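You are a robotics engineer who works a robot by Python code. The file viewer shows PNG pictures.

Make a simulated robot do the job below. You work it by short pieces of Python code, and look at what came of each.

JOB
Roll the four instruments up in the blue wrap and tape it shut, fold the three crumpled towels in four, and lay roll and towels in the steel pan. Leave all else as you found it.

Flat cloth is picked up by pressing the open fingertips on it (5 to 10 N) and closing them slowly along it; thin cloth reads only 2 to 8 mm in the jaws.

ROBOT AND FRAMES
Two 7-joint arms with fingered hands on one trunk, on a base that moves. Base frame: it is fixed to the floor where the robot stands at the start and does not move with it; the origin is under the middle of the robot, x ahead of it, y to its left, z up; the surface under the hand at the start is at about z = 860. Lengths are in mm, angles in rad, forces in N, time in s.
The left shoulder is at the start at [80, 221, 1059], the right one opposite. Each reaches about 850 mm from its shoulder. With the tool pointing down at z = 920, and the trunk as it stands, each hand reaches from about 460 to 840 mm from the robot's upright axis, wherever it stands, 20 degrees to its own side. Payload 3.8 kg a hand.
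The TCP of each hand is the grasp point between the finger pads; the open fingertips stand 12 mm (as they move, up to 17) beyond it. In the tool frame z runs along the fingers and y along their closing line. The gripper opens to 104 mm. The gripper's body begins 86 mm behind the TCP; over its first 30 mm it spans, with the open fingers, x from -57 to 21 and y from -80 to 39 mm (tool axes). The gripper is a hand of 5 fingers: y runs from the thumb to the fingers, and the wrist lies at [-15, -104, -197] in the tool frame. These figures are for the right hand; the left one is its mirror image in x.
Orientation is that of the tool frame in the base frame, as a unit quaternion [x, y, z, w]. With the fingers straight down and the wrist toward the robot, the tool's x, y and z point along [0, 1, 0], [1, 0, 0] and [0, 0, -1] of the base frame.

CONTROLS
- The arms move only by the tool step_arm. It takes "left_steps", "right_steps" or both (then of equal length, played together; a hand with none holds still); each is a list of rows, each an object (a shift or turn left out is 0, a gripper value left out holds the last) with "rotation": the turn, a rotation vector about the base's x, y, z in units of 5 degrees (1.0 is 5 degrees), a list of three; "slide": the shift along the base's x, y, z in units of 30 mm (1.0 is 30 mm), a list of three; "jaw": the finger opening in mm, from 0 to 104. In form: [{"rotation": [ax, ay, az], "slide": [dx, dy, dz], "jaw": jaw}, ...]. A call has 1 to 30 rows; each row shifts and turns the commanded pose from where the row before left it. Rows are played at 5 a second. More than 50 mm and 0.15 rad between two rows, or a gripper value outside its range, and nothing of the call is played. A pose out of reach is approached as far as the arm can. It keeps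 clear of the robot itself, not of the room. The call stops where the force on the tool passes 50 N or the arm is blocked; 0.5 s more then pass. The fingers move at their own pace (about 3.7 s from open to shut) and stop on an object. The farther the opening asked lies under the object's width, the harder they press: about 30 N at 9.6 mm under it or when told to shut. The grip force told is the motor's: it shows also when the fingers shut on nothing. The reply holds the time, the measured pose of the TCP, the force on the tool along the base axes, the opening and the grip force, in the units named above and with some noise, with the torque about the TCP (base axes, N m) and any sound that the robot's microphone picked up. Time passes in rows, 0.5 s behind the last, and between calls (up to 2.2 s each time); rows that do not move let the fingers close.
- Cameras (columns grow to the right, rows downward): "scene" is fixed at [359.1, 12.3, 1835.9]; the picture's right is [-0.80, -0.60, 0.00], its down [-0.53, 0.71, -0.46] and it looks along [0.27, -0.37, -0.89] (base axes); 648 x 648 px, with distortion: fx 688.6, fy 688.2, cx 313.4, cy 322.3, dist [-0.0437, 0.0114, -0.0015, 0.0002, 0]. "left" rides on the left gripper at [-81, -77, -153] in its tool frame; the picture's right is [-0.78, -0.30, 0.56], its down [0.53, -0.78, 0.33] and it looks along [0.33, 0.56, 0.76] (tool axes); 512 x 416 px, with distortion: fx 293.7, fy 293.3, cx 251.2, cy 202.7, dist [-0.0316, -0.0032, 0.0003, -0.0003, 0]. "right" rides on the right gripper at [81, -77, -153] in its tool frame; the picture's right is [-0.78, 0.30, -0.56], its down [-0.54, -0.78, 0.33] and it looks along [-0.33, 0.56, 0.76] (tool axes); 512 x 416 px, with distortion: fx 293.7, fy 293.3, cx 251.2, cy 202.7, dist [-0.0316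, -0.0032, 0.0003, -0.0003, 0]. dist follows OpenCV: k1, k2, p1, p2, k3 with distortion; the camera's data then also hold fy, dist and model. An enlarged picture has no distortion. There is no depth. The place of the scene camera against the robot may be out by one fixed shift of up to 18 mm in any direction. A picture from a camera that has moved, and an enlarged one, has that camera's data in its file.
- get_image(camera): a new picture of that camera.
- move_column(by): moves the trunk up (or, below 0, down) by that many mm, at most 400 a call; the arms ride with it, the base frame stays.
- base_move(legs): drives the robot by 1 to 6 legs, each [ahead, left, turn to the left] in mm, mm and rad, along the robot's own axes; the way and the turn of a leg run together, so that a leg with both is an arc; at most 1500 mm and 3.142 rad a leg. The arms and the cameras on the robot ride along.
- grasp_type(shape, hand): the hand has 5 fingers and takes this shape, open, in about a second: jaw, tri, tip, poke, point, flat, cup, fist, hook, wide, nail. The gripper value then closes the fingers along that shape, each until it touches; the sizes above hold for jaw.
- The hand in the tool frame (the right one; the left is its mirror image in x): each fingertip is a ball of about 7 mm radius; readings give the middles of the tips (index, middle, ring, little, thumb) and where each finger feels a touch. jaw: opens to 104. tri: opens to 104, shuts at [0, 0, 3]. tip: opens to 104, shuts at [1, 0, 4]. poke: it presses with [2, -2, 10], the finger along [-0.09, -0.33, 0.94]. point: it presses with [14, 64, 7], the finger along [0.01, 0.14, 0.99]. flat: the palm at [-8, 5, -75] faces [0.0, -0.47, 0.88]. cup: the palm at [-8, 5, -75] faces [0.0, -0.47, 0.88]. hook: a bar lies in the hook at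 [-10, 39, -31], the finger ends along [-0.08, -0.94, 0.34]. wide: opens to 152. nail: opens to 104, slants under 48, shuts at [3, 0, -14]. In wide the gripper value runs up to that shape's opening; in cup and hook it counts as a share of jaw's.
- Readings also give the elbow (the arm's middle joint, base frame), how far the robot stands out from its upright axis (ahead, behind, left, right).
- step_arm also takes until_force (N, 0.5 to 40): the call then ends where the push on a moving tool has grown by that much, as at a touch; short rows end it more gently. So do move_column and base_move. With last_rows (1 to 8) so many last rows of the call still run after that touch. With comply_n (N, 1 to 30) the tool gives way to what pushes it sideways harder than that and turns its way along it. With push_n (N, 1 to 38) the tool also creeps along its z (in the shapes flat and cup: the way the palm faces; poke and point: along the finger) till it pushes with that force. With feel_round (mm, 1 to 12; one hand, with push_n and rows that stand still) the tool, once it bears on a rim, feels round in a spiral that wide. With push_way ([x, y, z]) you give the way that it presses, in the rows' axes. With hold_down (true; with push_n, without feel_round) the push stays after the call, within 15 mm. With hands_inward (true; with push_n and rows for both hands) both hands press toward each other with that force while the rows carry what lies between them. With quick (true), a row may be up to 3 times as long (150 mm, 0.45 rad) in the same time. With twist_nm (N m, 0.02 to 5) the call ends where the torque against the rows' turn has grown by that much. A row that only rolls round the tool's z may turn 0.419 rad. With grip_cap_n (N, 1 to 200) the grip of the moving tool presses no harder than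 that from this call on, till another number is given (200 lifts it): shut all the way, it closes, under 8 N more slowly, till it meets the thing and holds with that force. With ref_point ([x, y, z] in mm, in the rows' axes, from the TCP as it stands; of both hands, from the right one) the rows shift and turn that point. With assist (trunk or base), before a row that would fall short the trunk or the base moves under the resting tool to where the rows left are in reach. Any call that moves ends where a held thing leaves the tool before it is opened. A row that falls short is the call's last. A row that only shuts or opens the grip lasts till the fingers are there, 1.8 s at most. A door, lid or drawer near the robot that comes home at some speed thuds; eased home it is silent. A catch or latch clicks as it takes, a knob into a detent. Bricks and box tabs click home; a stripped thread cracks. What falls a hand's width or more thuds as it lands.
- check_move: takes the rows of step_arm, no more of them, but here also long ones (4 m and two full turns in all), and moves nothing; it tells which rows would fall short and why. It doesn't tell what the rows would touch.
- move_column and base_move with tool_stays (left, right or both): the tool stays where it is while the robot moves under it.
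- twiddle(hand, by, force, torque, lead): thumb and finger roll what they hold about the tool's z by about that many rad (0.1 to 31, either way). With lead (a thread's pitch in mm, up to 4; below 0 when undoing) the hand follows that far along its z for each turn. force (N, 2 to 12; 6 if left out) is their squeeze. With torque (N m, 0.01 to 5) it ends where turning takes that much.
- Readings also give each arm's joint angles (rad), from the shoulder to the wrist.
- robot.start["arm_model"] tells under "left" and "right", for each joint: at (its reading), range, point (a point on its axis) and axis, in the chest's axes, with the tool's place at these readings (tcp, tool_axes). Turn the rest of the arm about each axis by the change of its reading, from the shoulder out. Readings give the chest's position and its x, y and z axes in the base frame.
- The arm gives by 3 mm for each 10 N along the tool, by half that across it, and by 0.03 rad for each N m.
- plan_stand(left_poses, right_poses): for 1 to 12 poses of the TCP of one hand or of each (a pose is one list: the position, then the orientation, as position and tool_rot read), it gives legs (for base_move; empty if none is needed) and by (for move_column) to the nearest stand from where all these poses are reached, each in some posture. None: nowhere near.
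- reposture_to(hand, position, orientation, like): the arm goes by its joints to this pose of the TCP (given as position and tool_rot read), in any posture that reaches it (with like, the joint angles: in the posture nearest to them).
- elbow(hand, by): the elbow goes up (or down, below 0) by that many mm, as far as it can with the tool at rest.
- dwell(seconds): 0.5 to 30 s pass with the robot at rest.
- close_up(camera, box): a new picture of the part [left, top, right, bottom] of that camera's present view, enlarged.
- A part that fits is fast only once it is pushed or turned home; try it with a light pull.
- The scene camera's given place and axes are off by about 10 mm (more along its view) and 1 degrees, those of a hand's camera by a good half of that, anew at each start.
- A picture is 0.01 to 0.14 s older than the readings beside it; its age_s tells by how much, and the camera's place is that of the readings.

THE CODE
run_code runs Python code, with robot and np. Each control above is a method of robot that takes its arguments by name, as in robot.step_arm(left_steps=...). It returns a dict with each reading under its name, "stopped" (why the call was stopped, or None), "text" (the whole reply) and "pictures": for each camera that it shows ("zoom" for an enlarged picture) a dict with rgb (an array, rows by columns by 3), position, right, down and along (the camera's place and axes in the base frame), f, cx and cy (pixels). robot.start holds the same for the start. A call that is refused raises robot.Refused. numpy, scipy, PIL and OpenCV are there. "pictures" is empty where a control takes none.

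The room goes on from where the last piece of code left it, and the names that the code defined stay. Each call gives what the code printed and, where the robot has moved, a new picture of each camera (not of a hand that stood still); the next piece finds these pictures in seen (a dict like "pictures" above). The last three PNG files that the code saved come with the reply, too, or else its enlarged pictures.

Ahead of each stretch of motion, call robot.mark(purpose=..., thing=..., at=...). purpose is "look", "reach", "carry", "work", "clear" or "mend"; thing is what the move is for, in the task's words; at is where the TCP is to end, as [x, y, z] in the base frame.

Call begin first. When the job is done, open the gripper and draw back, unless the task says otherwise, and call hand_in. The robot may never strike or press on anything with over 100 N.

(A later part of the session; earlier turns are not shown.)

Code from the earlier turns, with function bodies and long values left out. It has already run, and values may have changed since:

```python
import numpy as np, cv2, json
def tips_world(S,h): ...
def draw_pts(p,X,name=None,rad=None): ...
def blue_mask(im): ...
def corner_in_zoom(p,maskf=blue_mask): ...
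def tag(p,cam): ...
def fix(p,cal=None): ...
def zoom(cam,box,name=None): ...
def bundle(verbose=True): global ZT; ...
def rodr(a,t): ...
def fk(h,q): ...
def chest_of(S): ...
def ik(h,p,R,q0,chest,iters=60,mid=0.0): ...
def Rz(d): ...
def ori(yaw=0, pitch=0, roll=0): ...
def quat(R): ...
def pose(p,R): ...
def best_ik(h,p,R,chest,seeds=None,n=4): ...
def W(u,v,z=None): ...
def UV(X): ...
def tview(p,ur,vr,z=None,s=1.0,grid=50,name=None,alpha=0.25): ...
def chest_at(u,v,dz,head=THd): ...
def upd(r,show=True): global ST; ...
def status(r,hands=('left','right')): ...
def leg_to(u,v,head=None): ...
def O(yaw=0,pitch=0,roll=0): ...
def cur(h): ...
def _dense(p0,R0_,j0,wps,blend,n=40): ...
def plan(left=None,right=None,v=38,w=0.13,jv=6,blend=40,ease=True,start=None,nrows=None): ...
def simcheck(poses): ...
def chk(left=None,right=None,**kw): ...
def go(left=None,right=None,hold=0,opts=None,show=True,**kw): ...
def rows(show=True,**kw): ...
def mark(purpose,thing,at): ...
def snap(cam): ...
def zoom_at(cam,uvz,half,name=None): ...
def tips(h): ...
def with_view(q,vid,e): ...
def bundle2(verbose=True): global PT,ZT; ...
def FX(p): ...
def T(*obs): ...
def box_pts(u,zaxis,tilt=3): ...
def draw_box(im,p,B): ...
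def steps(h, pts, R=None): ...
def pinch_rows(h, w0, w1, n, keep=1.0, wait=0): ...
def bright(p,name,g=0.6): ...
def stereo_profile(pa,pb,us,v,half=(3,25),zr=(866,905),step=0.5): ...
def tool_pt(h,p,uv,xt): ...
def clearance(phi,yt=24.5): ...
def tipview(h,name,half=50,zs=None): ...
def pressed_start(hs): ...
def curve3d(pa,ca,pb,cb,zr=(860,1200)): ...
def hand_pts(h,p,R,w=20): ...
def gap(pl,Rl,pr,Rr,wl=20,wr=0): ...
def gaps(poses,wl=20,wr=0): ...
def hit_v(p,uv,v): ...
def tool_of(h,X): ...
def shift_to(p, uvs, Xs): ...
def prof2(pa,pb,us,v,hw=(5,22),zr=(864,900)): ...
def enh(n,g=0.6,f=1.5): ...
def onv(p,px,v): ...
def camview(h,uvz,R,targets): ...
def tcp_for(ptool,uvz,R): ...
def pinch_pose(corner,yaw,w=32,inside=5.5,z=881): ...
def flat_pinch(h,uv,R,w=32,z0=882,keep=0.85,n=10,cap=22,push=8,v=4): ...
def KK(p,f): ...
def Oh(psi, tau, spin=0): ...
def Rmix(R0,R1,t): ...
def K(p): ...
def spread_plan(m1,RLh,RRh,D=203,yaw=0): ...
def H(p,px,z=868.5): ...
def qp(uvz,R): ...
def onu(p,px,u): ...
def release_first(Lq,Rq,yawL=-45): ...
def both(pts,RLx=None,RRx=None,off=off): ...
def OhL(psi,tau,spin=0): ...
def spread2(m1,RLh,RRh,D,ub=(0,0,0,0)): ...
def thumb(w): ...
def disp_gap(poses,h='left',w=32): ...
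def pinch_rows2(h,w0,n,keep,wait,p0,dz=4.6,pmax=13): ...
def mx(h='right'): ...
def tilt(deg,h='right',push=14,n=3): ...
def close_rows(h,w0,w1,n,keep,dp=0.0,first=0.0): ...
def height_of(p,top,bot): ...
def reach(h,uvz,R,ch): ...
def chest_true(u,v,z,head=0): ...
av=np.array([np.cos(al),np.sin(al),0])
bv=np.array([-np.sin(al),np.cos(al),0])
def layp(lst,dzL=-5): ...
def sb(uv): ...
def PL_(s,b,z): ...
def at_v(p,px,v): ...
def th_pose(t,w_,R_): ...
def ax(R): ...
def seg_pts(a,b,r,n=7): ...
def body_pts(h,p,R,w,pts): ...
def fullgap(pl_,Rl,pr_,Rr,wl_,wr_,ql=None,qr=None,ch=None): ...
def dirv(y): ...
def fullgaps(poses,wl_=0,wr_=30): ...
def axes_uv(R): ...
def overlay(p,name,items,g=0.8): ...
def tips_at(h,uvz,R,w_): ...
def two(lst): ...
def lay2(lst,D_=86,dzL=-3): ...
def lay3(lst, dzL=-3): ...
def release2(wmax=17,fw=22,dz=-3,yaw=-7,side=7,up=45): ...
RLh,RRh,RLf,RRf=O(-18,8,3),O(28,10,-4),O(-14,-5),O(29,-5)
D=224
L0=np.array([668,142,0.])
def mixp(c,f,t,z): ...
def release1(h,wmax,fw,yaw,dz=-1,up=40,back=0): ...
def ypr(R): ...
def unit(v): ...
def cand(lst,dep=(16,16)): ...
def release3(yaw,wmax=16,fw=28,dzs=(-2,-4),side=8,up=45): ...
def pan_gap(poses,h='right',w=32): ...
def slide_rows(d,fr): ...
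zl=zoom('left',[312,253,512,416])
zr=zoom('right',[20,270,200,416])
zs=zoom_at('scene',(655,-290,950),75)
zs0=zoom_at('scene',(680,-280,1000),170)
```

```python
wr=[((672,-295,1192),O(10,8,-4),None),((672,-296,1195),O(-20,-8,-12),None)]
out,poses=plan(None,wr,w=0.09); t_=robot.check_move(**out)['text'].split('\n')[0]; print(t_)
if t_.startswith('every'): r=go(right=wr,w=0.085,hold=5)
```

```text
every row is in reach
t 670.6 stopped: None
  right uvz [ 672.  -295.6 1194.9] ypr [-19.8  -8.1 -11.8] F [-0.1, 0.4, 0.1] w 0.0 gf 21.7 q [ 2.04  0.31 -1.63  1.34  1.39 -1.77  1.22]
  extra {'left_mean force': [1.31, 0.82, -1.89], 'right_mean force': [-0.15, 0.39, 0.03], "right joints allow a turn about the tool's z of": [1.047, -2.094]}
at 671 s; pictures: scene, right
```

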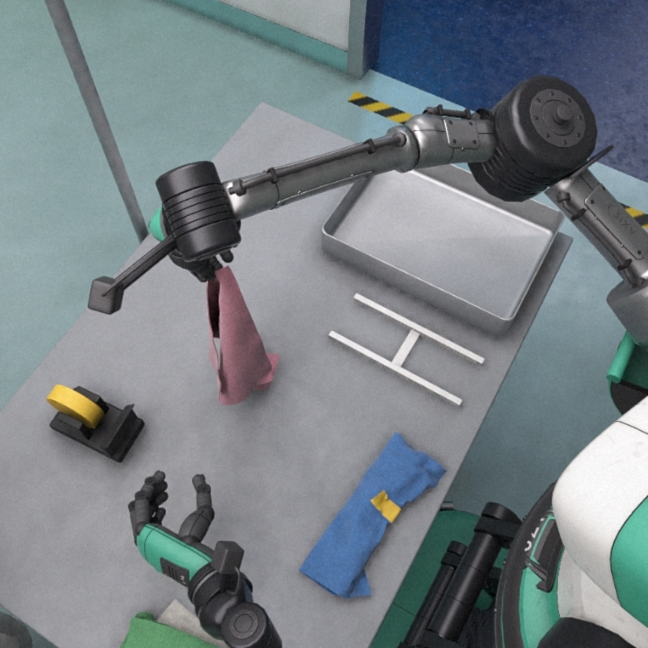

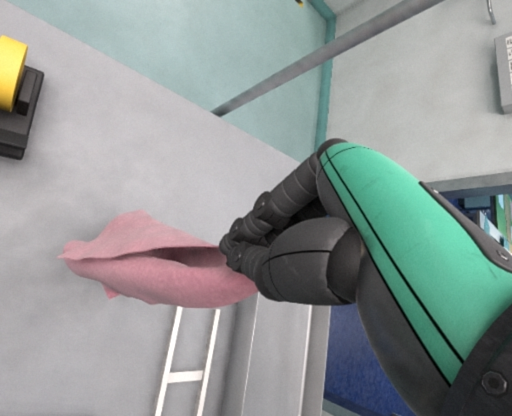

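```python
zs=zoom_at('scene',(670,-280,1000),140); bright(zs,'a.png',0.8)
zl=zoom('left',[262,213,512,416]); bright(zl,'b.png',0.7)
zr=zoom('right',[0,170,303,416]); bright(zr,'c.png',0.7)
```

```text
at 673 s; pictures: a.png, b.png, c.png
```

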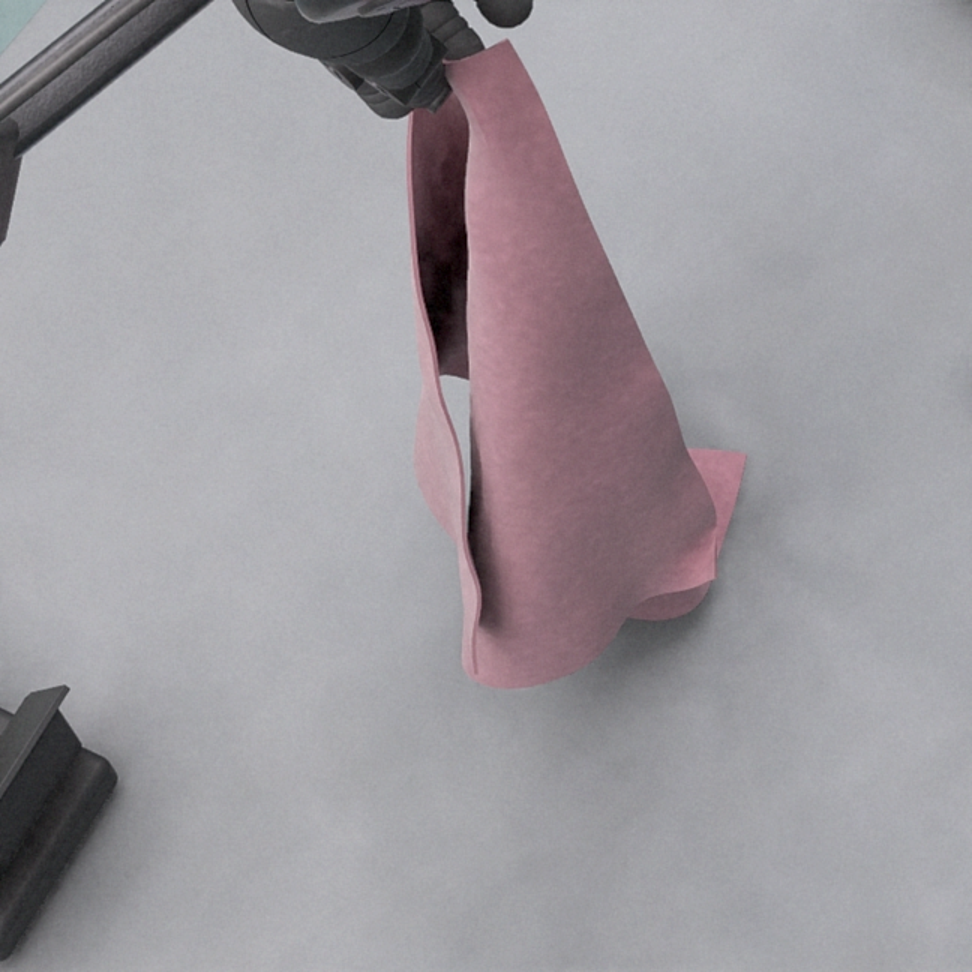

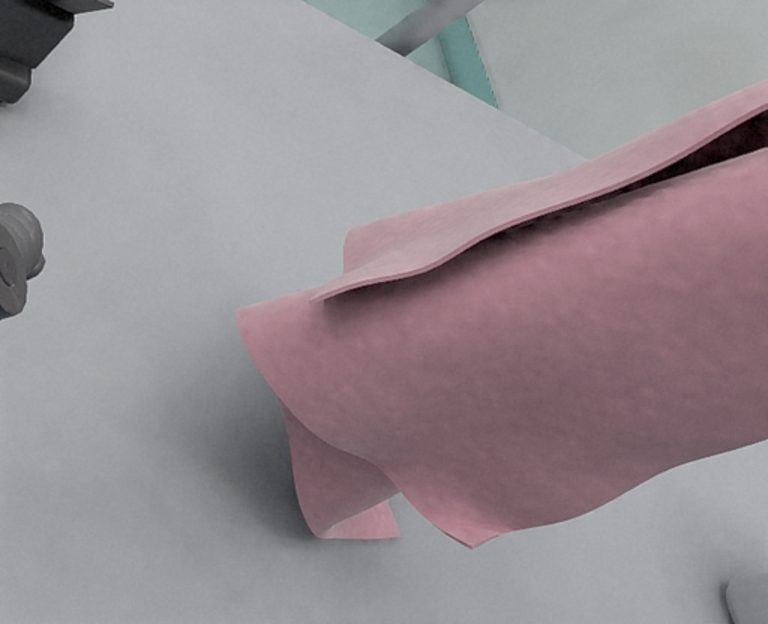

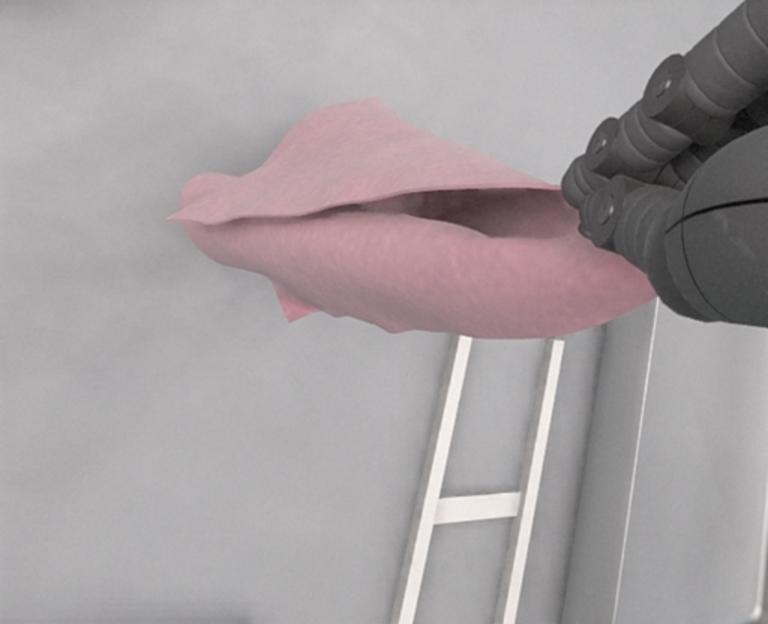

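```python
print(cur('left')); print(cur('right'))
ps=snap('scene'); pl=snap('left'); pr=snap('right')
bright(ps,'s.png',1.0); bright(pl,'l.png',1.0); bright(pr,'r.png',1.0)
```

```text
(array([ 633.5,  -61.3, 1004.9]), array([[-0.26271177,  0.80107968,  0.53782327],
       [ 0.3548653 ,  0.59855376, -0.71819496],
       [-0.89724754,  0.00217655, -0.4415225 ]]))
(array([ 695. , -236.5, 1194.9]), array([[ 0.22281584,  0.95708159, -0.18533196],
       [ 0.95361053, -0.25346157, -0.16243214],
       [-0.20243534, -0.14054205, -0.96915833]]))
at 676 s; pictures: s.png, l.png, r.png
```

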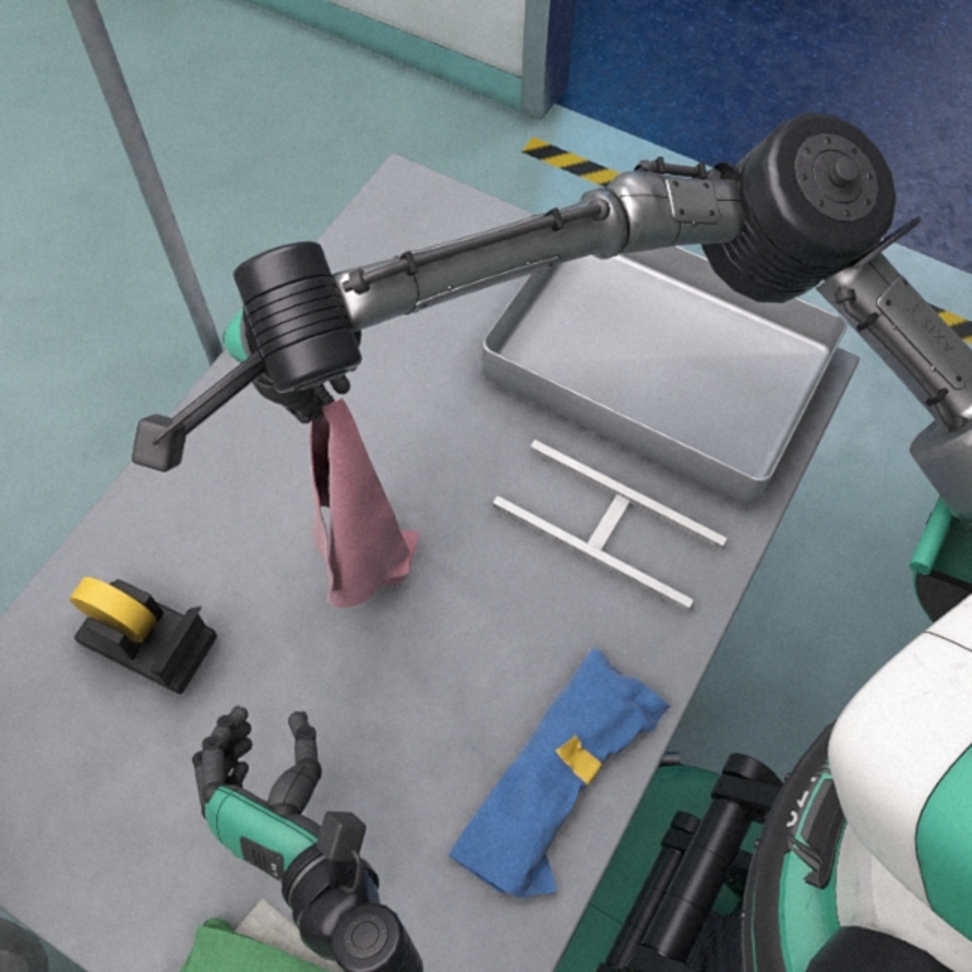

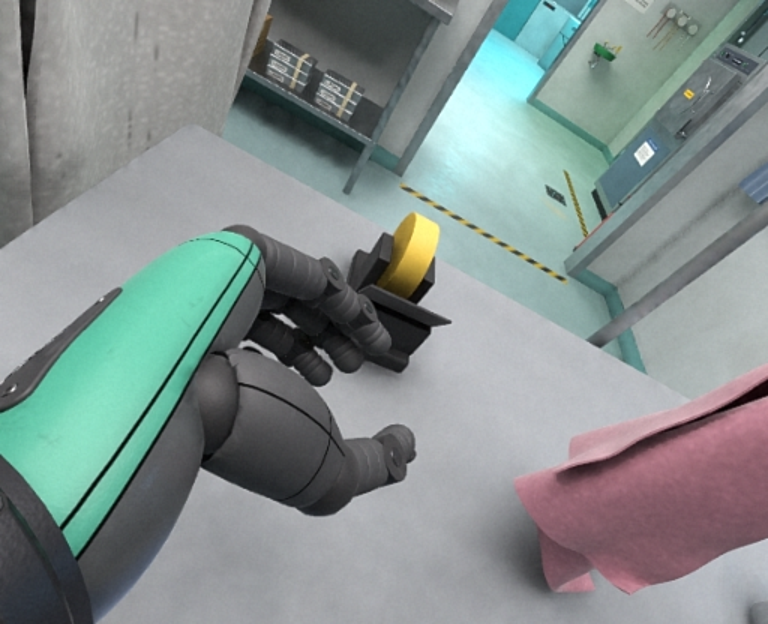

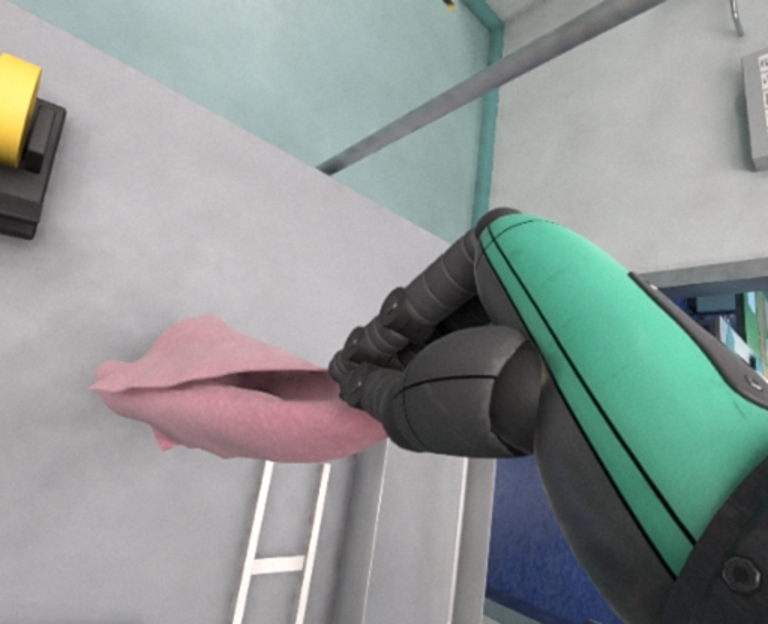

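```python
zs=zoom('scene',[160,240,330,410]); zl=zoom('left',[320,240,512,396]); zr=zoom('right',[40,170,232,326])
bright(zs,'s.png',0.8); bright(zl,'l.png',0.8); bright(zr,'r.png',0.8)
```

```text
at 677 s; pictures: s.png, l.png, r.png
```

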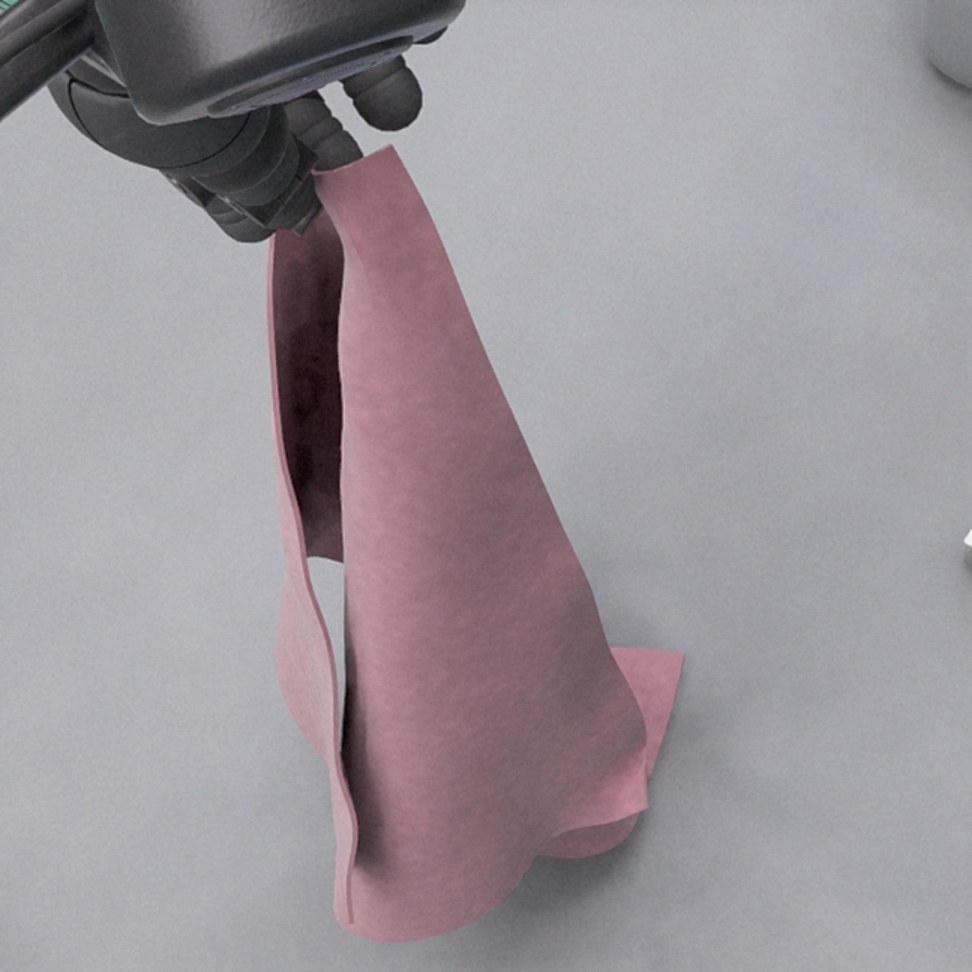

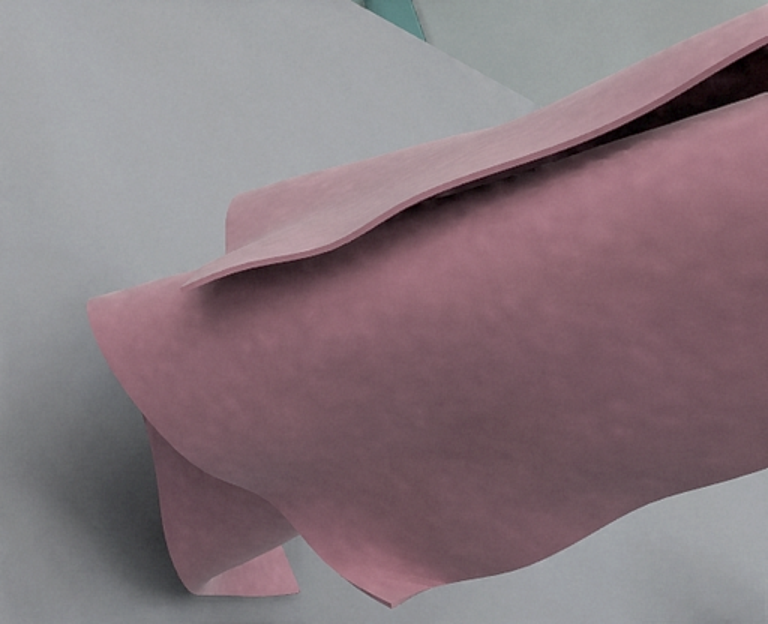

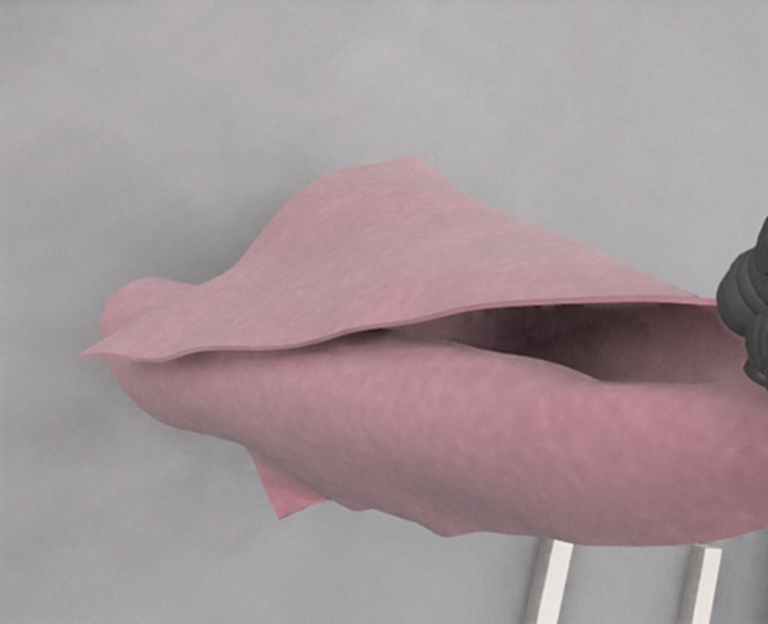

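```python
print('A',T((zs,K((353,922))),(zl,K((183,288))),(zr,K((80,354)))), T((zl,K((183,288))),(zr,K((80,354)))))
print('D',T((zs,K((647,808))),(zl,K((392,606)))))
print('C',T((zs,K((685,655))),(zl,K((298,594)))),T((zr,K((280,518))),(zl,K((298,594)))))
print('B',T((zs,K((390,146))),(ps,(390*0+0,0))) if False else '')
edge_r=[(80,354),(165,359),(210,349),(290,345),(380,328),(470,310),(550,302),(700,300)]
edge_l=[(183,288),(230,272),(325,250),(400,207),(500,168),(600,130),(680,88),(765,42)]
print(curve3d(zl,[K(p) for p in edge_l],zr,[K(p) for p in edge_r]))
edge_s=[(353,922),(350,880),(356,830),(340,770),(332,680),(308,580),(285,470),(270,330),(272,240)]
print(curve3d(zl,[K(p) for p in edge_l],zs,[K(p) for p in edge_s]))
# bottom edge of thumb-side flap
bl=[(88,302),(105,355),(145,420),(200,468),(265,498),(310,545),(392,606)]
bs=[(335,905),(345,930),(385,941),(450,930),(505,900),(540,850),(580,828),(647,808)]
print(curve3d(zl,[K(p) for p in bl],zs,[K(p) for p in bs]))
# bottom edge of flap A
al=[(183,288),(205,265),(226,250),(226,215),(235,193)]
ar=[(80,354),(140,318),(225,275),(265,225),(320,180),(415,155)]
print(curve3d(zr,[K(p) for p in ar],zl,[K(p) for p in al]))
print(UV(zl['position']),UV(zr['position']),UV(zs['position']))
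```

```text
A (array([ 647.8, -235.5,  977.6]), array([1.5, 0.7, 0.9])) (array([ 648.3, -234.8,  978.1]), array([0.2, 0.2]))
D (array([ 609.3, -302.1,  959. ]), array([1.3, 1.3]))
C (array([ 650.7, -375.4,  867.2]), array([1.4, 1.4])) (array([ 612. , -303.6,  938. ]), array([6., 6.]))
B 
[[ 648.7 -235.6  977.5    0.6]
 [ 649.2 -238.6  988.5    0.3]
 [ 651.1 -248.  1005.5    0.4]
 [ 653.3 -249.6 1023.5    0.3]
 [ 657.4 -257.7 1040.5    0.7]
 [ 660.2 -264.1 1057.     0.5]
 [ 663.1 -267.2 1071.     0.6]
 [ 665.  -268.9 1085.5    0.4]]
[[ 682.8 -275.7  936.5    0.2]
 [ 675.1 -269.5  959.5    0.2]
 [ 639.4 -233.5 1017.     0.1]
 [ 664.5 -263.4 1014.     0.2]
 [ 664.5 -266.5 1035.5    0.2]
 [ 658.6 -261.9 1058.     0.4]
 [ 662.1 -265.9 1071.5    0.3]
 [ 666.3 -270.5 1085.     0.4]]
[[ 670.1 -249.   929.5    4.4]
 [ 650.9 -245.6  939.     0.2]
 [ 638.2 -255.1  940.5    0.2]
 [ 629.7 -265.6  945.5    0.4]
 [ 627.  -279.6  950.     0.3]
 [ 622.1 -293.3  948.     0.3]
 [ 609.6 -299.5  961.     0.6]]
[[ 648.5 -234.1  982.     0.1]
 [ 659.9 -245.2  979.5    0. ]
 [ 677.2 -270.4  942.5    2.4]
 [ 693.5 -273.9  956.5    0.3]
 [ 712.3 -287.9  948.     0.2]
 [ 737.2 -331.2  901.5    0.2]]
[ 506.81620233  -70.39387086 1145.1       ] [ 655.62490601 -172.91640355 1337.3       ] [ 358.8220145   -18.73130833 1835.9       ]
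at 677 s; pictures: none, as the robot has not moved
```

```python
A_=np.array([648,-235,978.]); e_up=unit(np.array([3.5,-13,30.])); e_in=unit(np.array([45,-41,-22.])); nA=unit(np.cross(e_in,e_up)); print(nA,e_in@e_up)
for sp in [-12,12]:
    R=OhL(-50,21,sp); print(sp,[a.round(2) for a in axes_uv(R)])
br=[(190,285),(165,280),(140,280),(112,297),(103,325),(110,375),(150,415),(240,445)]
bl=[(150,290),(88,302),(105,355),(145,420),(200,468),(265,498),(310,545),(392,606)]
print(curve3d(zr,[K(p) for p in br],zl,[K(p) for p in bl]))
```

```text
[-0.71231768 -0.67049955 -0.20744608] 0.014329458123793038
-12 [array([-0.38,  0.13, -0.91]), array([ 0.7 ,  0.69, -0.19]), array([ 0.6 , -0.72, -0.36])]
12 [array([-0.07,  0.4 , -0.91]), array([0.8 , 0.57, 0.19]), array([ 0.6 , -0.72, -0.36])]
[[ 673.4 -268.2  911.     0.2]
 [ 672.5 -256.   936.5    0.1]
 [ 671.3 -250.8  929.     0.1]
 [ 664.7 -243.6  938.5    0.2]
 [ 656.4 -243.7  939.     0.1]
 [ 642.9 -249.   941.5    0.4]
 [ 633.4 -262.1  943.     0.4]
 [ 628.2 -288.1  945.     0.3]]
at 677 s; pictures: none, as the robot has not moved
```

```python
RA=OhL(-50,21,10); xA,yA,zA=axes_uv(RA)
TH_=A_+14*e_up+14*e_in+6*nA
p1=th_pose(TH_-zA*55+nA*4,26,RA); p2=th_pose(TH_-zA*26+nA*3,26,RA); p3=th_pose(TH_,26,RA)
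print(p1[0],p2[0],p3[0])
out,poses=plan([(p1[0],RA,26),(p2[0],RA,26),(p3[0],RA,26)],None)
print(robot.check_move(**out)['text'][:200]); print(disp_gap(poses,'left',26), fullgap(W(*p3[0]),RA,*cur('right'),26,0)[:3])
mark('reach','pink towel',p3[0])
r=go(left=[(p1[0],RA,26),(p2[0],RA,26)],v=26,blend=25)
zs=zoom_at('scene',TH_,70); zl=zoom_at('left',TH_,60); zr=zoom_at('right',TH_,60)
tt=tips_at('left',p3[0],RA,26)
for p,n in [(zs,'s.png'),(zl,'l.png'),(zr,'r.png')]: overlay(p,n,[(tt,(0,255,0)),(tips('left') if False else tips_at('left',p2[0],RA,26),(255,255,0))])
```

```text
[ 633.00235482 -202.70635894 1008.07527386] [ 651.11739649 -222.77561823  997.8900494 ] [ 668.85679172 -239.35838611  989.19482095]
every row is in reach
left fingertips at the last pose, as now bent (base frame): [[708.0, -170.0, 997.0], [705.0, -164.0, 981.0], [701.0, -155.0, 967.0], [693.0, -139.0, 958.0], [670.0, -197.0, 984.0
[105, 103, 100, 93, 73, 61] (154, np.float64(0.45), np.float64(0.28))
t 678.3 stopped: None
  left uvz [ 650.6 -223.2  997.6] ypr [ 36.1   9.5 -68.8] F [1.6, 1.0, -1.9] w 26.1 gf 0.1 q [ 0.92  0.76 -1.45  2.06 -0.47 -1.06  2.78]
  extra {"left joints allow a turn about the tool's z of": [3.665, -2.269]}
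at 678 s; pictures: scene, left, s.png, l.png, r.png
```

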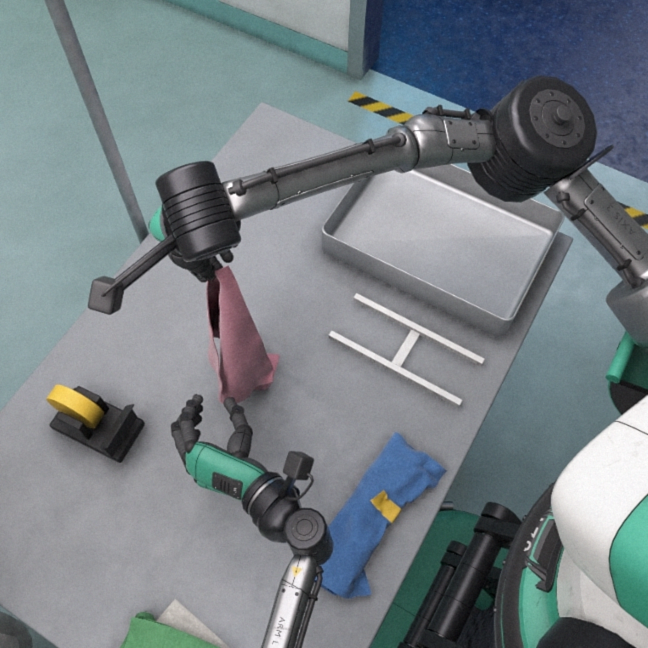

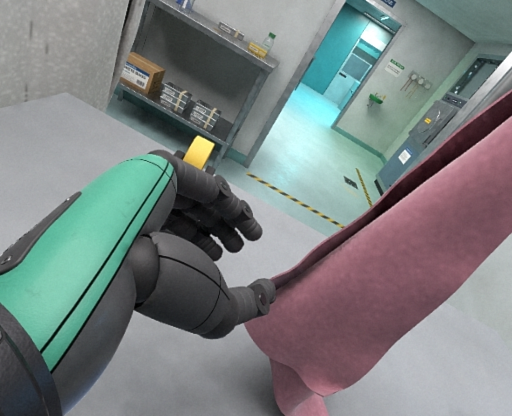

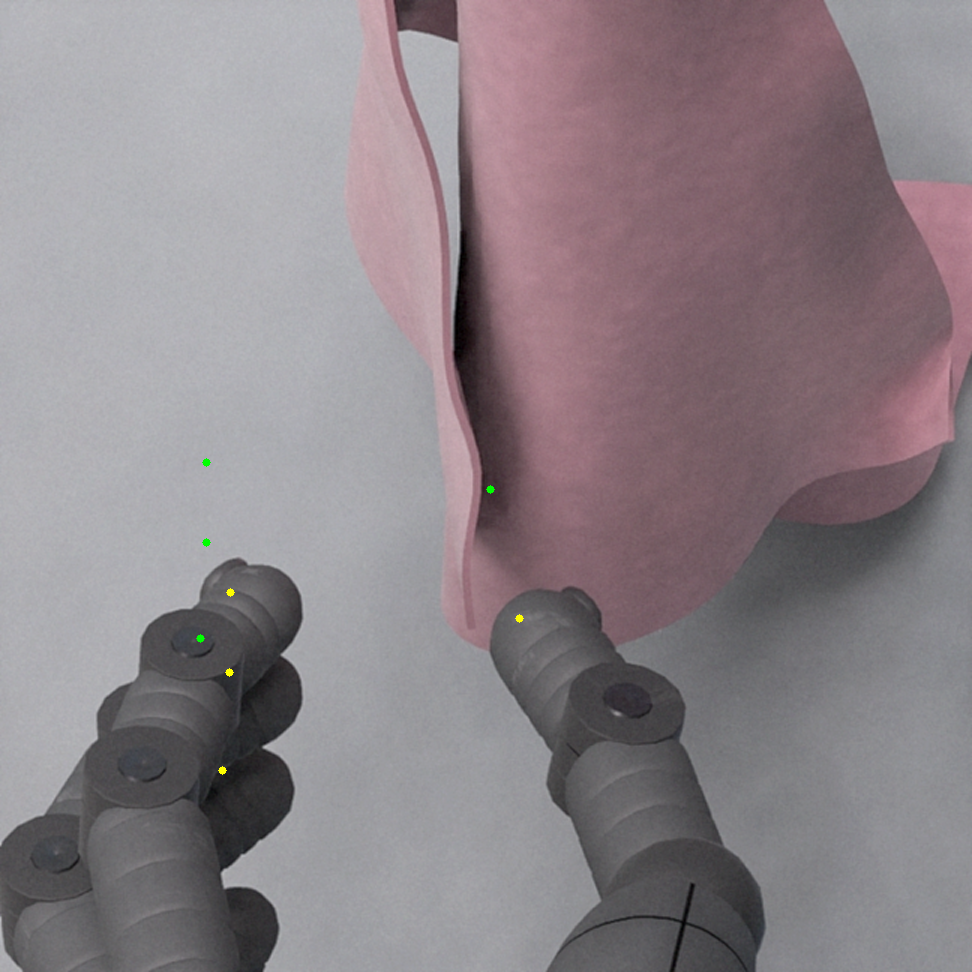

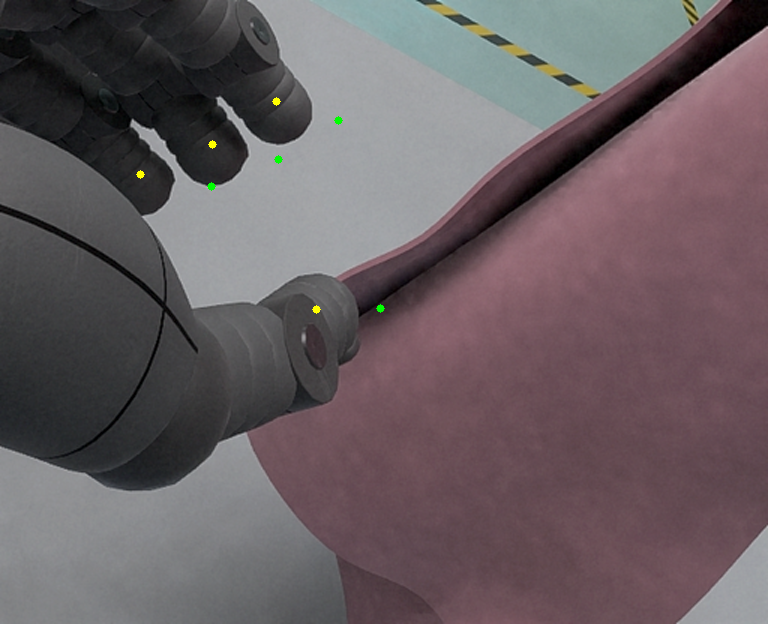

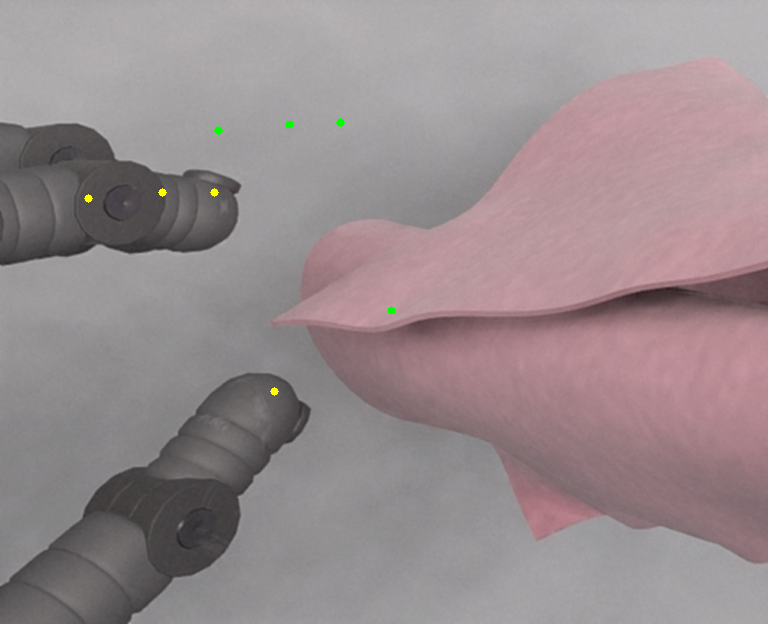

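```python
TH2=TH_-3*nA+2.5*zA
t0=TH_-zA*26+nA*3
pts=[th_pose(t0+(TH2-t0)*f,26,RA) for f in (0.2,0.5,0.8,1.0)]
pts+=[th_pose(TH2+yA*d+zA*e,w_,RA) for d,e,w_ in [(1.5,0.5,21),(3,1,16),(4.5,1,11),(6,1,6),(7,1,0)]]
pts+=[(pts[-1][0],None,RA)]*3
mark('reach','pink towel',pts[-1][0])
r=rows(left_steps=steps('left',pts))
print(r.get('left_touch'))
zs=zoom_at('scene',TH_,70); zl=zoom_at('left',TH_,60); zr=zoom_at('right',TH_,60)
for p,n in [(zs,'s.png'),(zl,'l.png'),(zr,'r.png')]: bright(p,n,0.8)
```

```text
t 681.2 stopped: None
  left uvz [ 669.  -242.9  987.6] ypr [ 36.7   8.9 -68.8] F [1.4, 0.8, -1.5] w 0.0 gf 22.2 q [ 0.81  0.64 -1.32  1.95 -0.48 -1.02  2.7 ]
  extra {'left_mean force': [1.4, 0.83, -1.79], 'right_mean force': [-0.18, 0.31, -0.11], "left joints allow a turn about the tool's z of": [3.665, -2.269]}
None
at 681 s; pictures: scene, left, s.png, l.png, r.png
```

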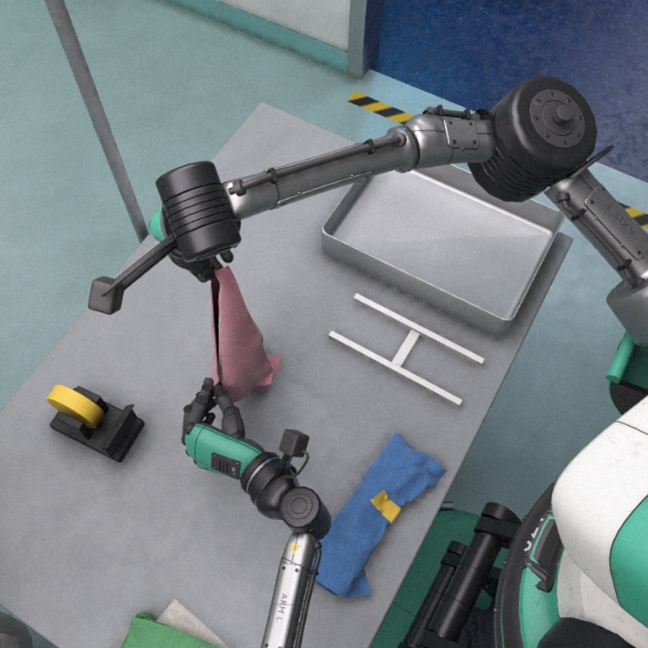

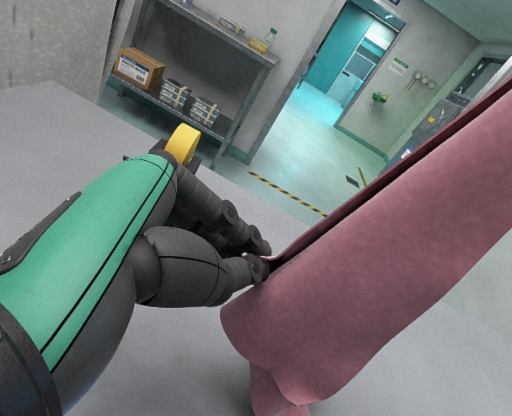

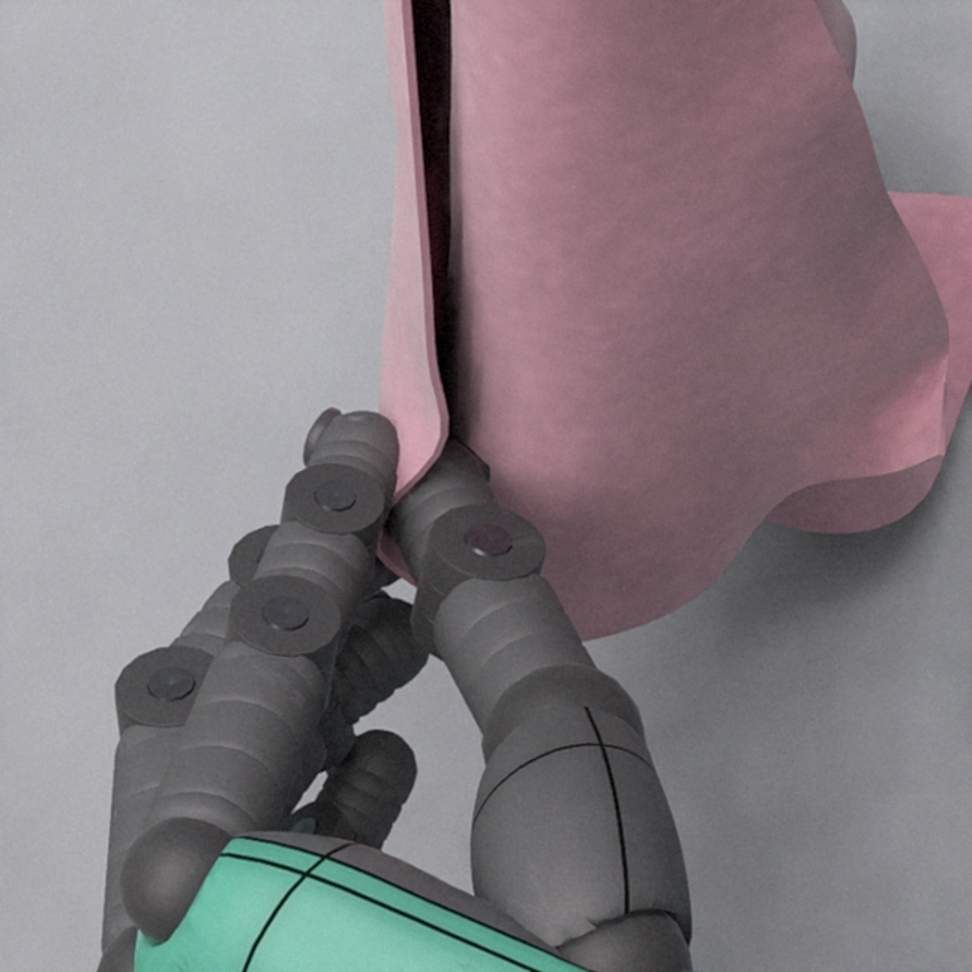

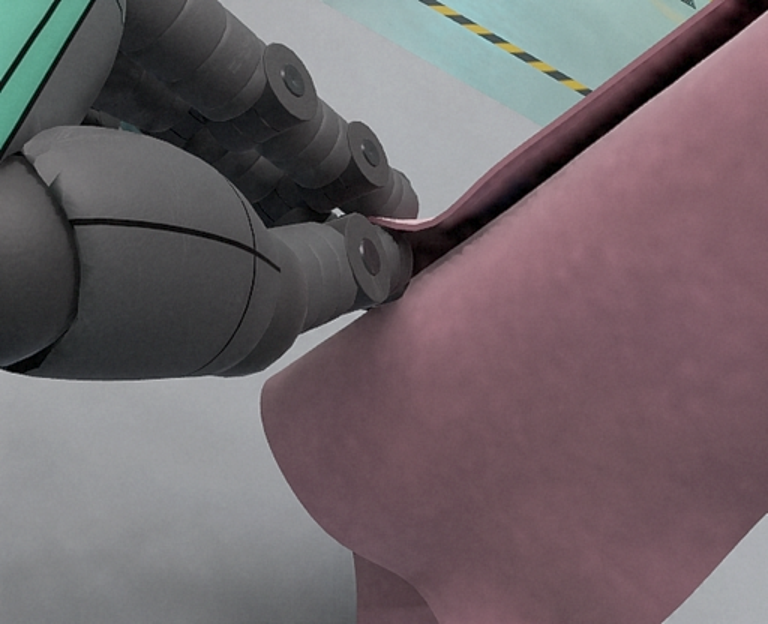

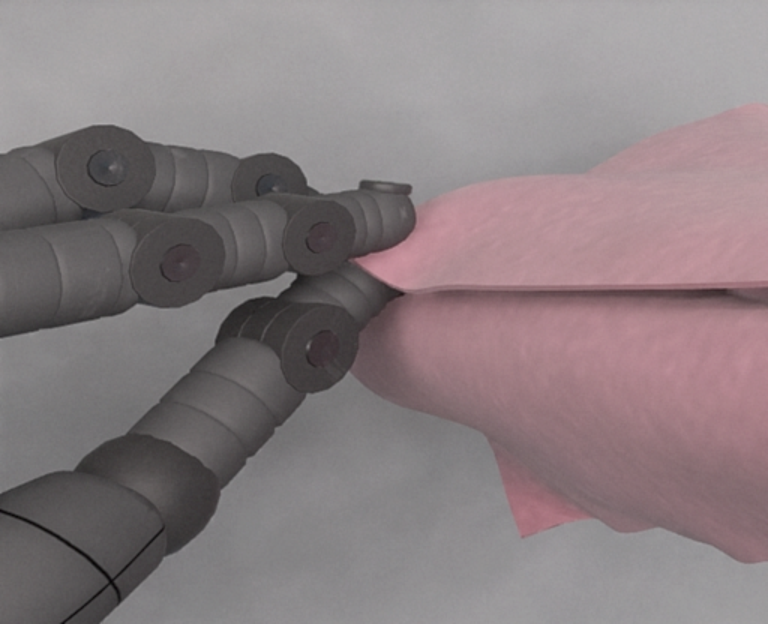

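```python
print(L0,av,bv,D,[ypr(x) for x in (RLh,RRh,RLf,RRf)])
print(np.linalg.norm(cur('left')[0]-cur('right')[0]))
D=208
m1=L0+av*30-bv*D/2+[0,0,1142]; print(m1)
wl,wr=spread_plan(m1,RLh,RRh,D=D,yaw=10)
for a,b in zip(wl,wr): print(a[0].round(),b[0].round())
out,poses=plan([(p,R,None) for p,R in wl],[(p,R,None) for p,R in wr],v=30,w=0.1)
print(len(out['left_steps'])); print(robot.check_move(**out)['text'][:300]); print(fullgaps(poses,0,0)); print(disp_gap(poses,'left',0),disp_gap(poses,'right',0))
print(np.linalg.norm(poses['left'][0]-poses['right'][0],axis=1).round())
```

```text
[668. 142.   0.] [0.98480775 0.17364818 0.        ] [-0.17364818  0.98480775  0.        ] 224 [array([-18.,   8.,   3.]), array([28., 10., -4.]), array([-14.,  -5.,   0.]), array([29., -5.,  0.])]
213.80582311995147
[ 715.60364307   44.78943902 1142.        ]
[ 671. -133. 1025.] [ 685. -248. 1202.]
[ 676.  -30. 1065.] [ 701. -195. 1194.]
[ 685.   64. 1105.] [ 718. -131. 1173.]
[ 698.  147. 1142.] [ 734.  -58. 1142.]
16
every row is in reach
left fingertips at the last pose, as now bent (base frame): [[684.0, 199.0, 1137.0], [683.0, 219.0, 1140.0], [688.0, 234.0, 1144.0], [691.0, 248.0, 1157.0], [676.0, 208.0, 1137.0]]
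right fingertips at the last pose, as now bent (base frame): [[738.0, 14.0, 1138.0], [742.0, -5.0
([153, 152, 149, 148, 149, 147, 138, 123, 109, 96, 84, 75, 68, 62, 60, 61, 64], [0.37, 0.28])
[67, 66, 66, 69, 71, 74, 84, 102, 122, 141, 162, 184, 207, 229, 252, 274, 286] [253, 250, 247, 243, 239, 235, 230, 225, 220, 215, 210, 203, 196, 188, 180, 172, 169]
[214. 212. 211. 210. 210. 210. 209. 209. 209. 208. 207. 207. 208. 206. 206. 207. 208.]
at 682 s; pictures: scene
```

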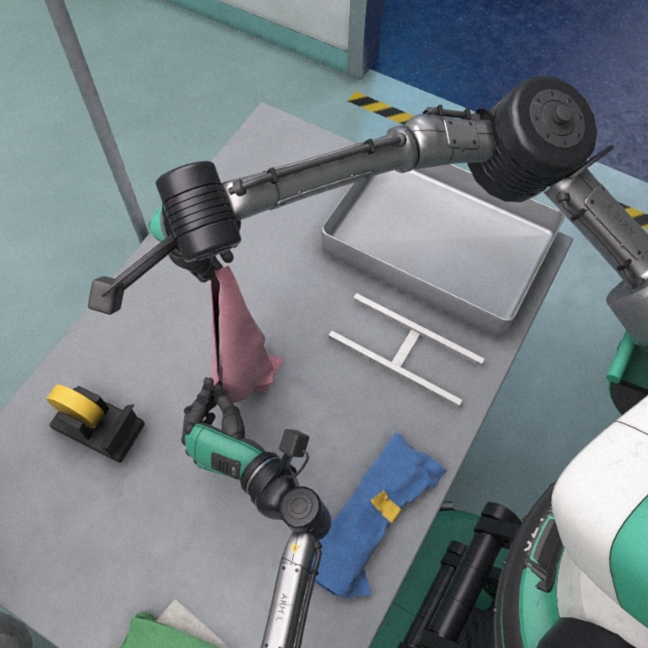

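```python
mark('carry','pink towel',wl[-1][0])
SP=out
r=rows(left_steps=SP['left_steps'][:5],right_steps=SP['right_steps'][:5])
print(r.get('left_touch'),r.get('right_touch'))
```

```text
t 683.6 stopped: None
  left uvz [ 670.9 -118.8 1031.3] ypr [ 21.5  16.1 -48.7] F [1.6, 0.3, -0.7] w 0.0 gf 22.6 q [ 1.08  1.12 -1.34  2.14  0.08 -0.72  2.19]
  right uvz [ 688.4 -240.9 1199.5] ypr [-6.  -3.8 -8.1] F [-0.3, 0.5, -0.6] w 0.0 gf 21.8 q [ 2.01  0.25 -1.59  1.33  1.33 -1.62  1.1 ]
  extra {"left joints allow a turn about the tool's z of": [5.934, -2.094], "right joints allow a turn about the tool's z of": [1.047, -1.745]}
None None
at 684 s; pictures: scene, right, left
```

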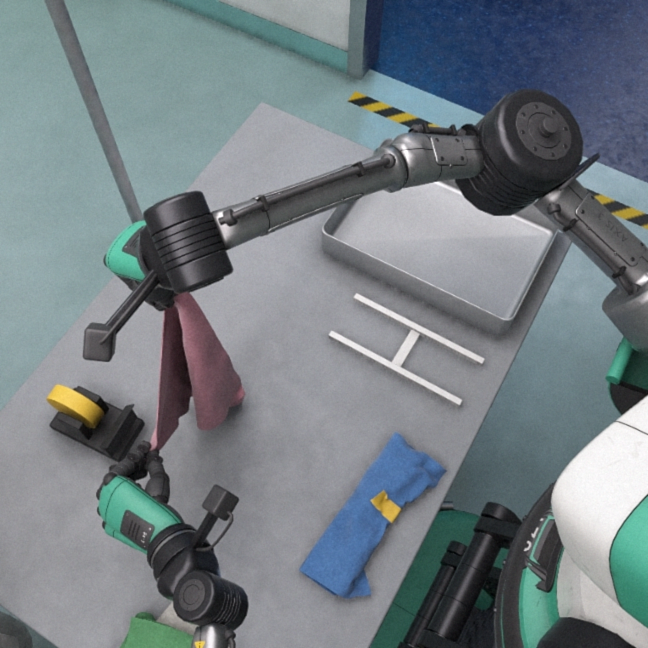

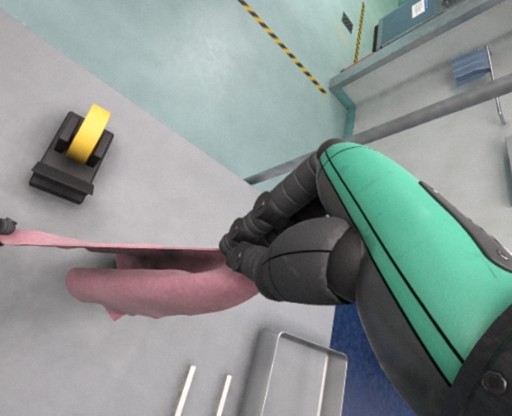

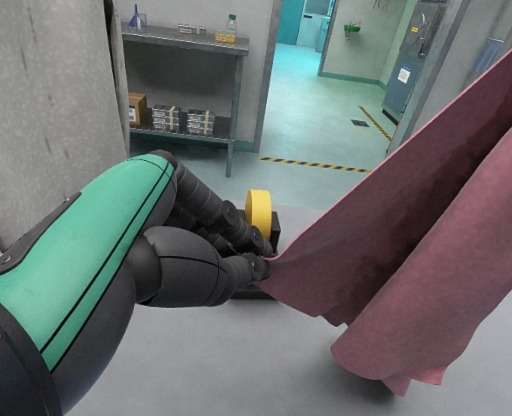

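```python
r=rows(left_steps=SP['left_steps'][5:],right_steps=SP['right_steps'][5:])
robot.dwell(seconds=0.5) if False else None
ps=snap('scene'); pl=snap('left'); pr=snap('right')
zs=zoom_at('scene',(700,40,1000),200)
bright(zs,'s.png',0.9); bright(pl,'l.png',0.9); bright(pr,'r.png',0.9)
```

```text
t 688.4 stopped: None
  left uvz [ 697.4  146.8 1141.5] ypr [-18.1   8.1   3.1] F [1.5, -3.4, -0.4] w 0.0 gf 22.4 q [ 1.72  1.31 -1.42  1.62  1.55 -1.02  0.  ]
  right uvz [ 732.9  -56.  1141.9] ypr [27.9  9.7 -3.9] F [-1.9, 4.1, -0.1] w 0.0 gf 22.0 q [ 1.84 -0.07 -1.61  1.04  1.2  -1.03  0.76]
  extra {"left joints allow a turn about the tool's z of": [1.571, -2.967], "right joints allow a turn about the tool's z of": [0.698, -0.873]}
at 688 s; pictures: scene, right, left, s.png, l.png, r.png
```

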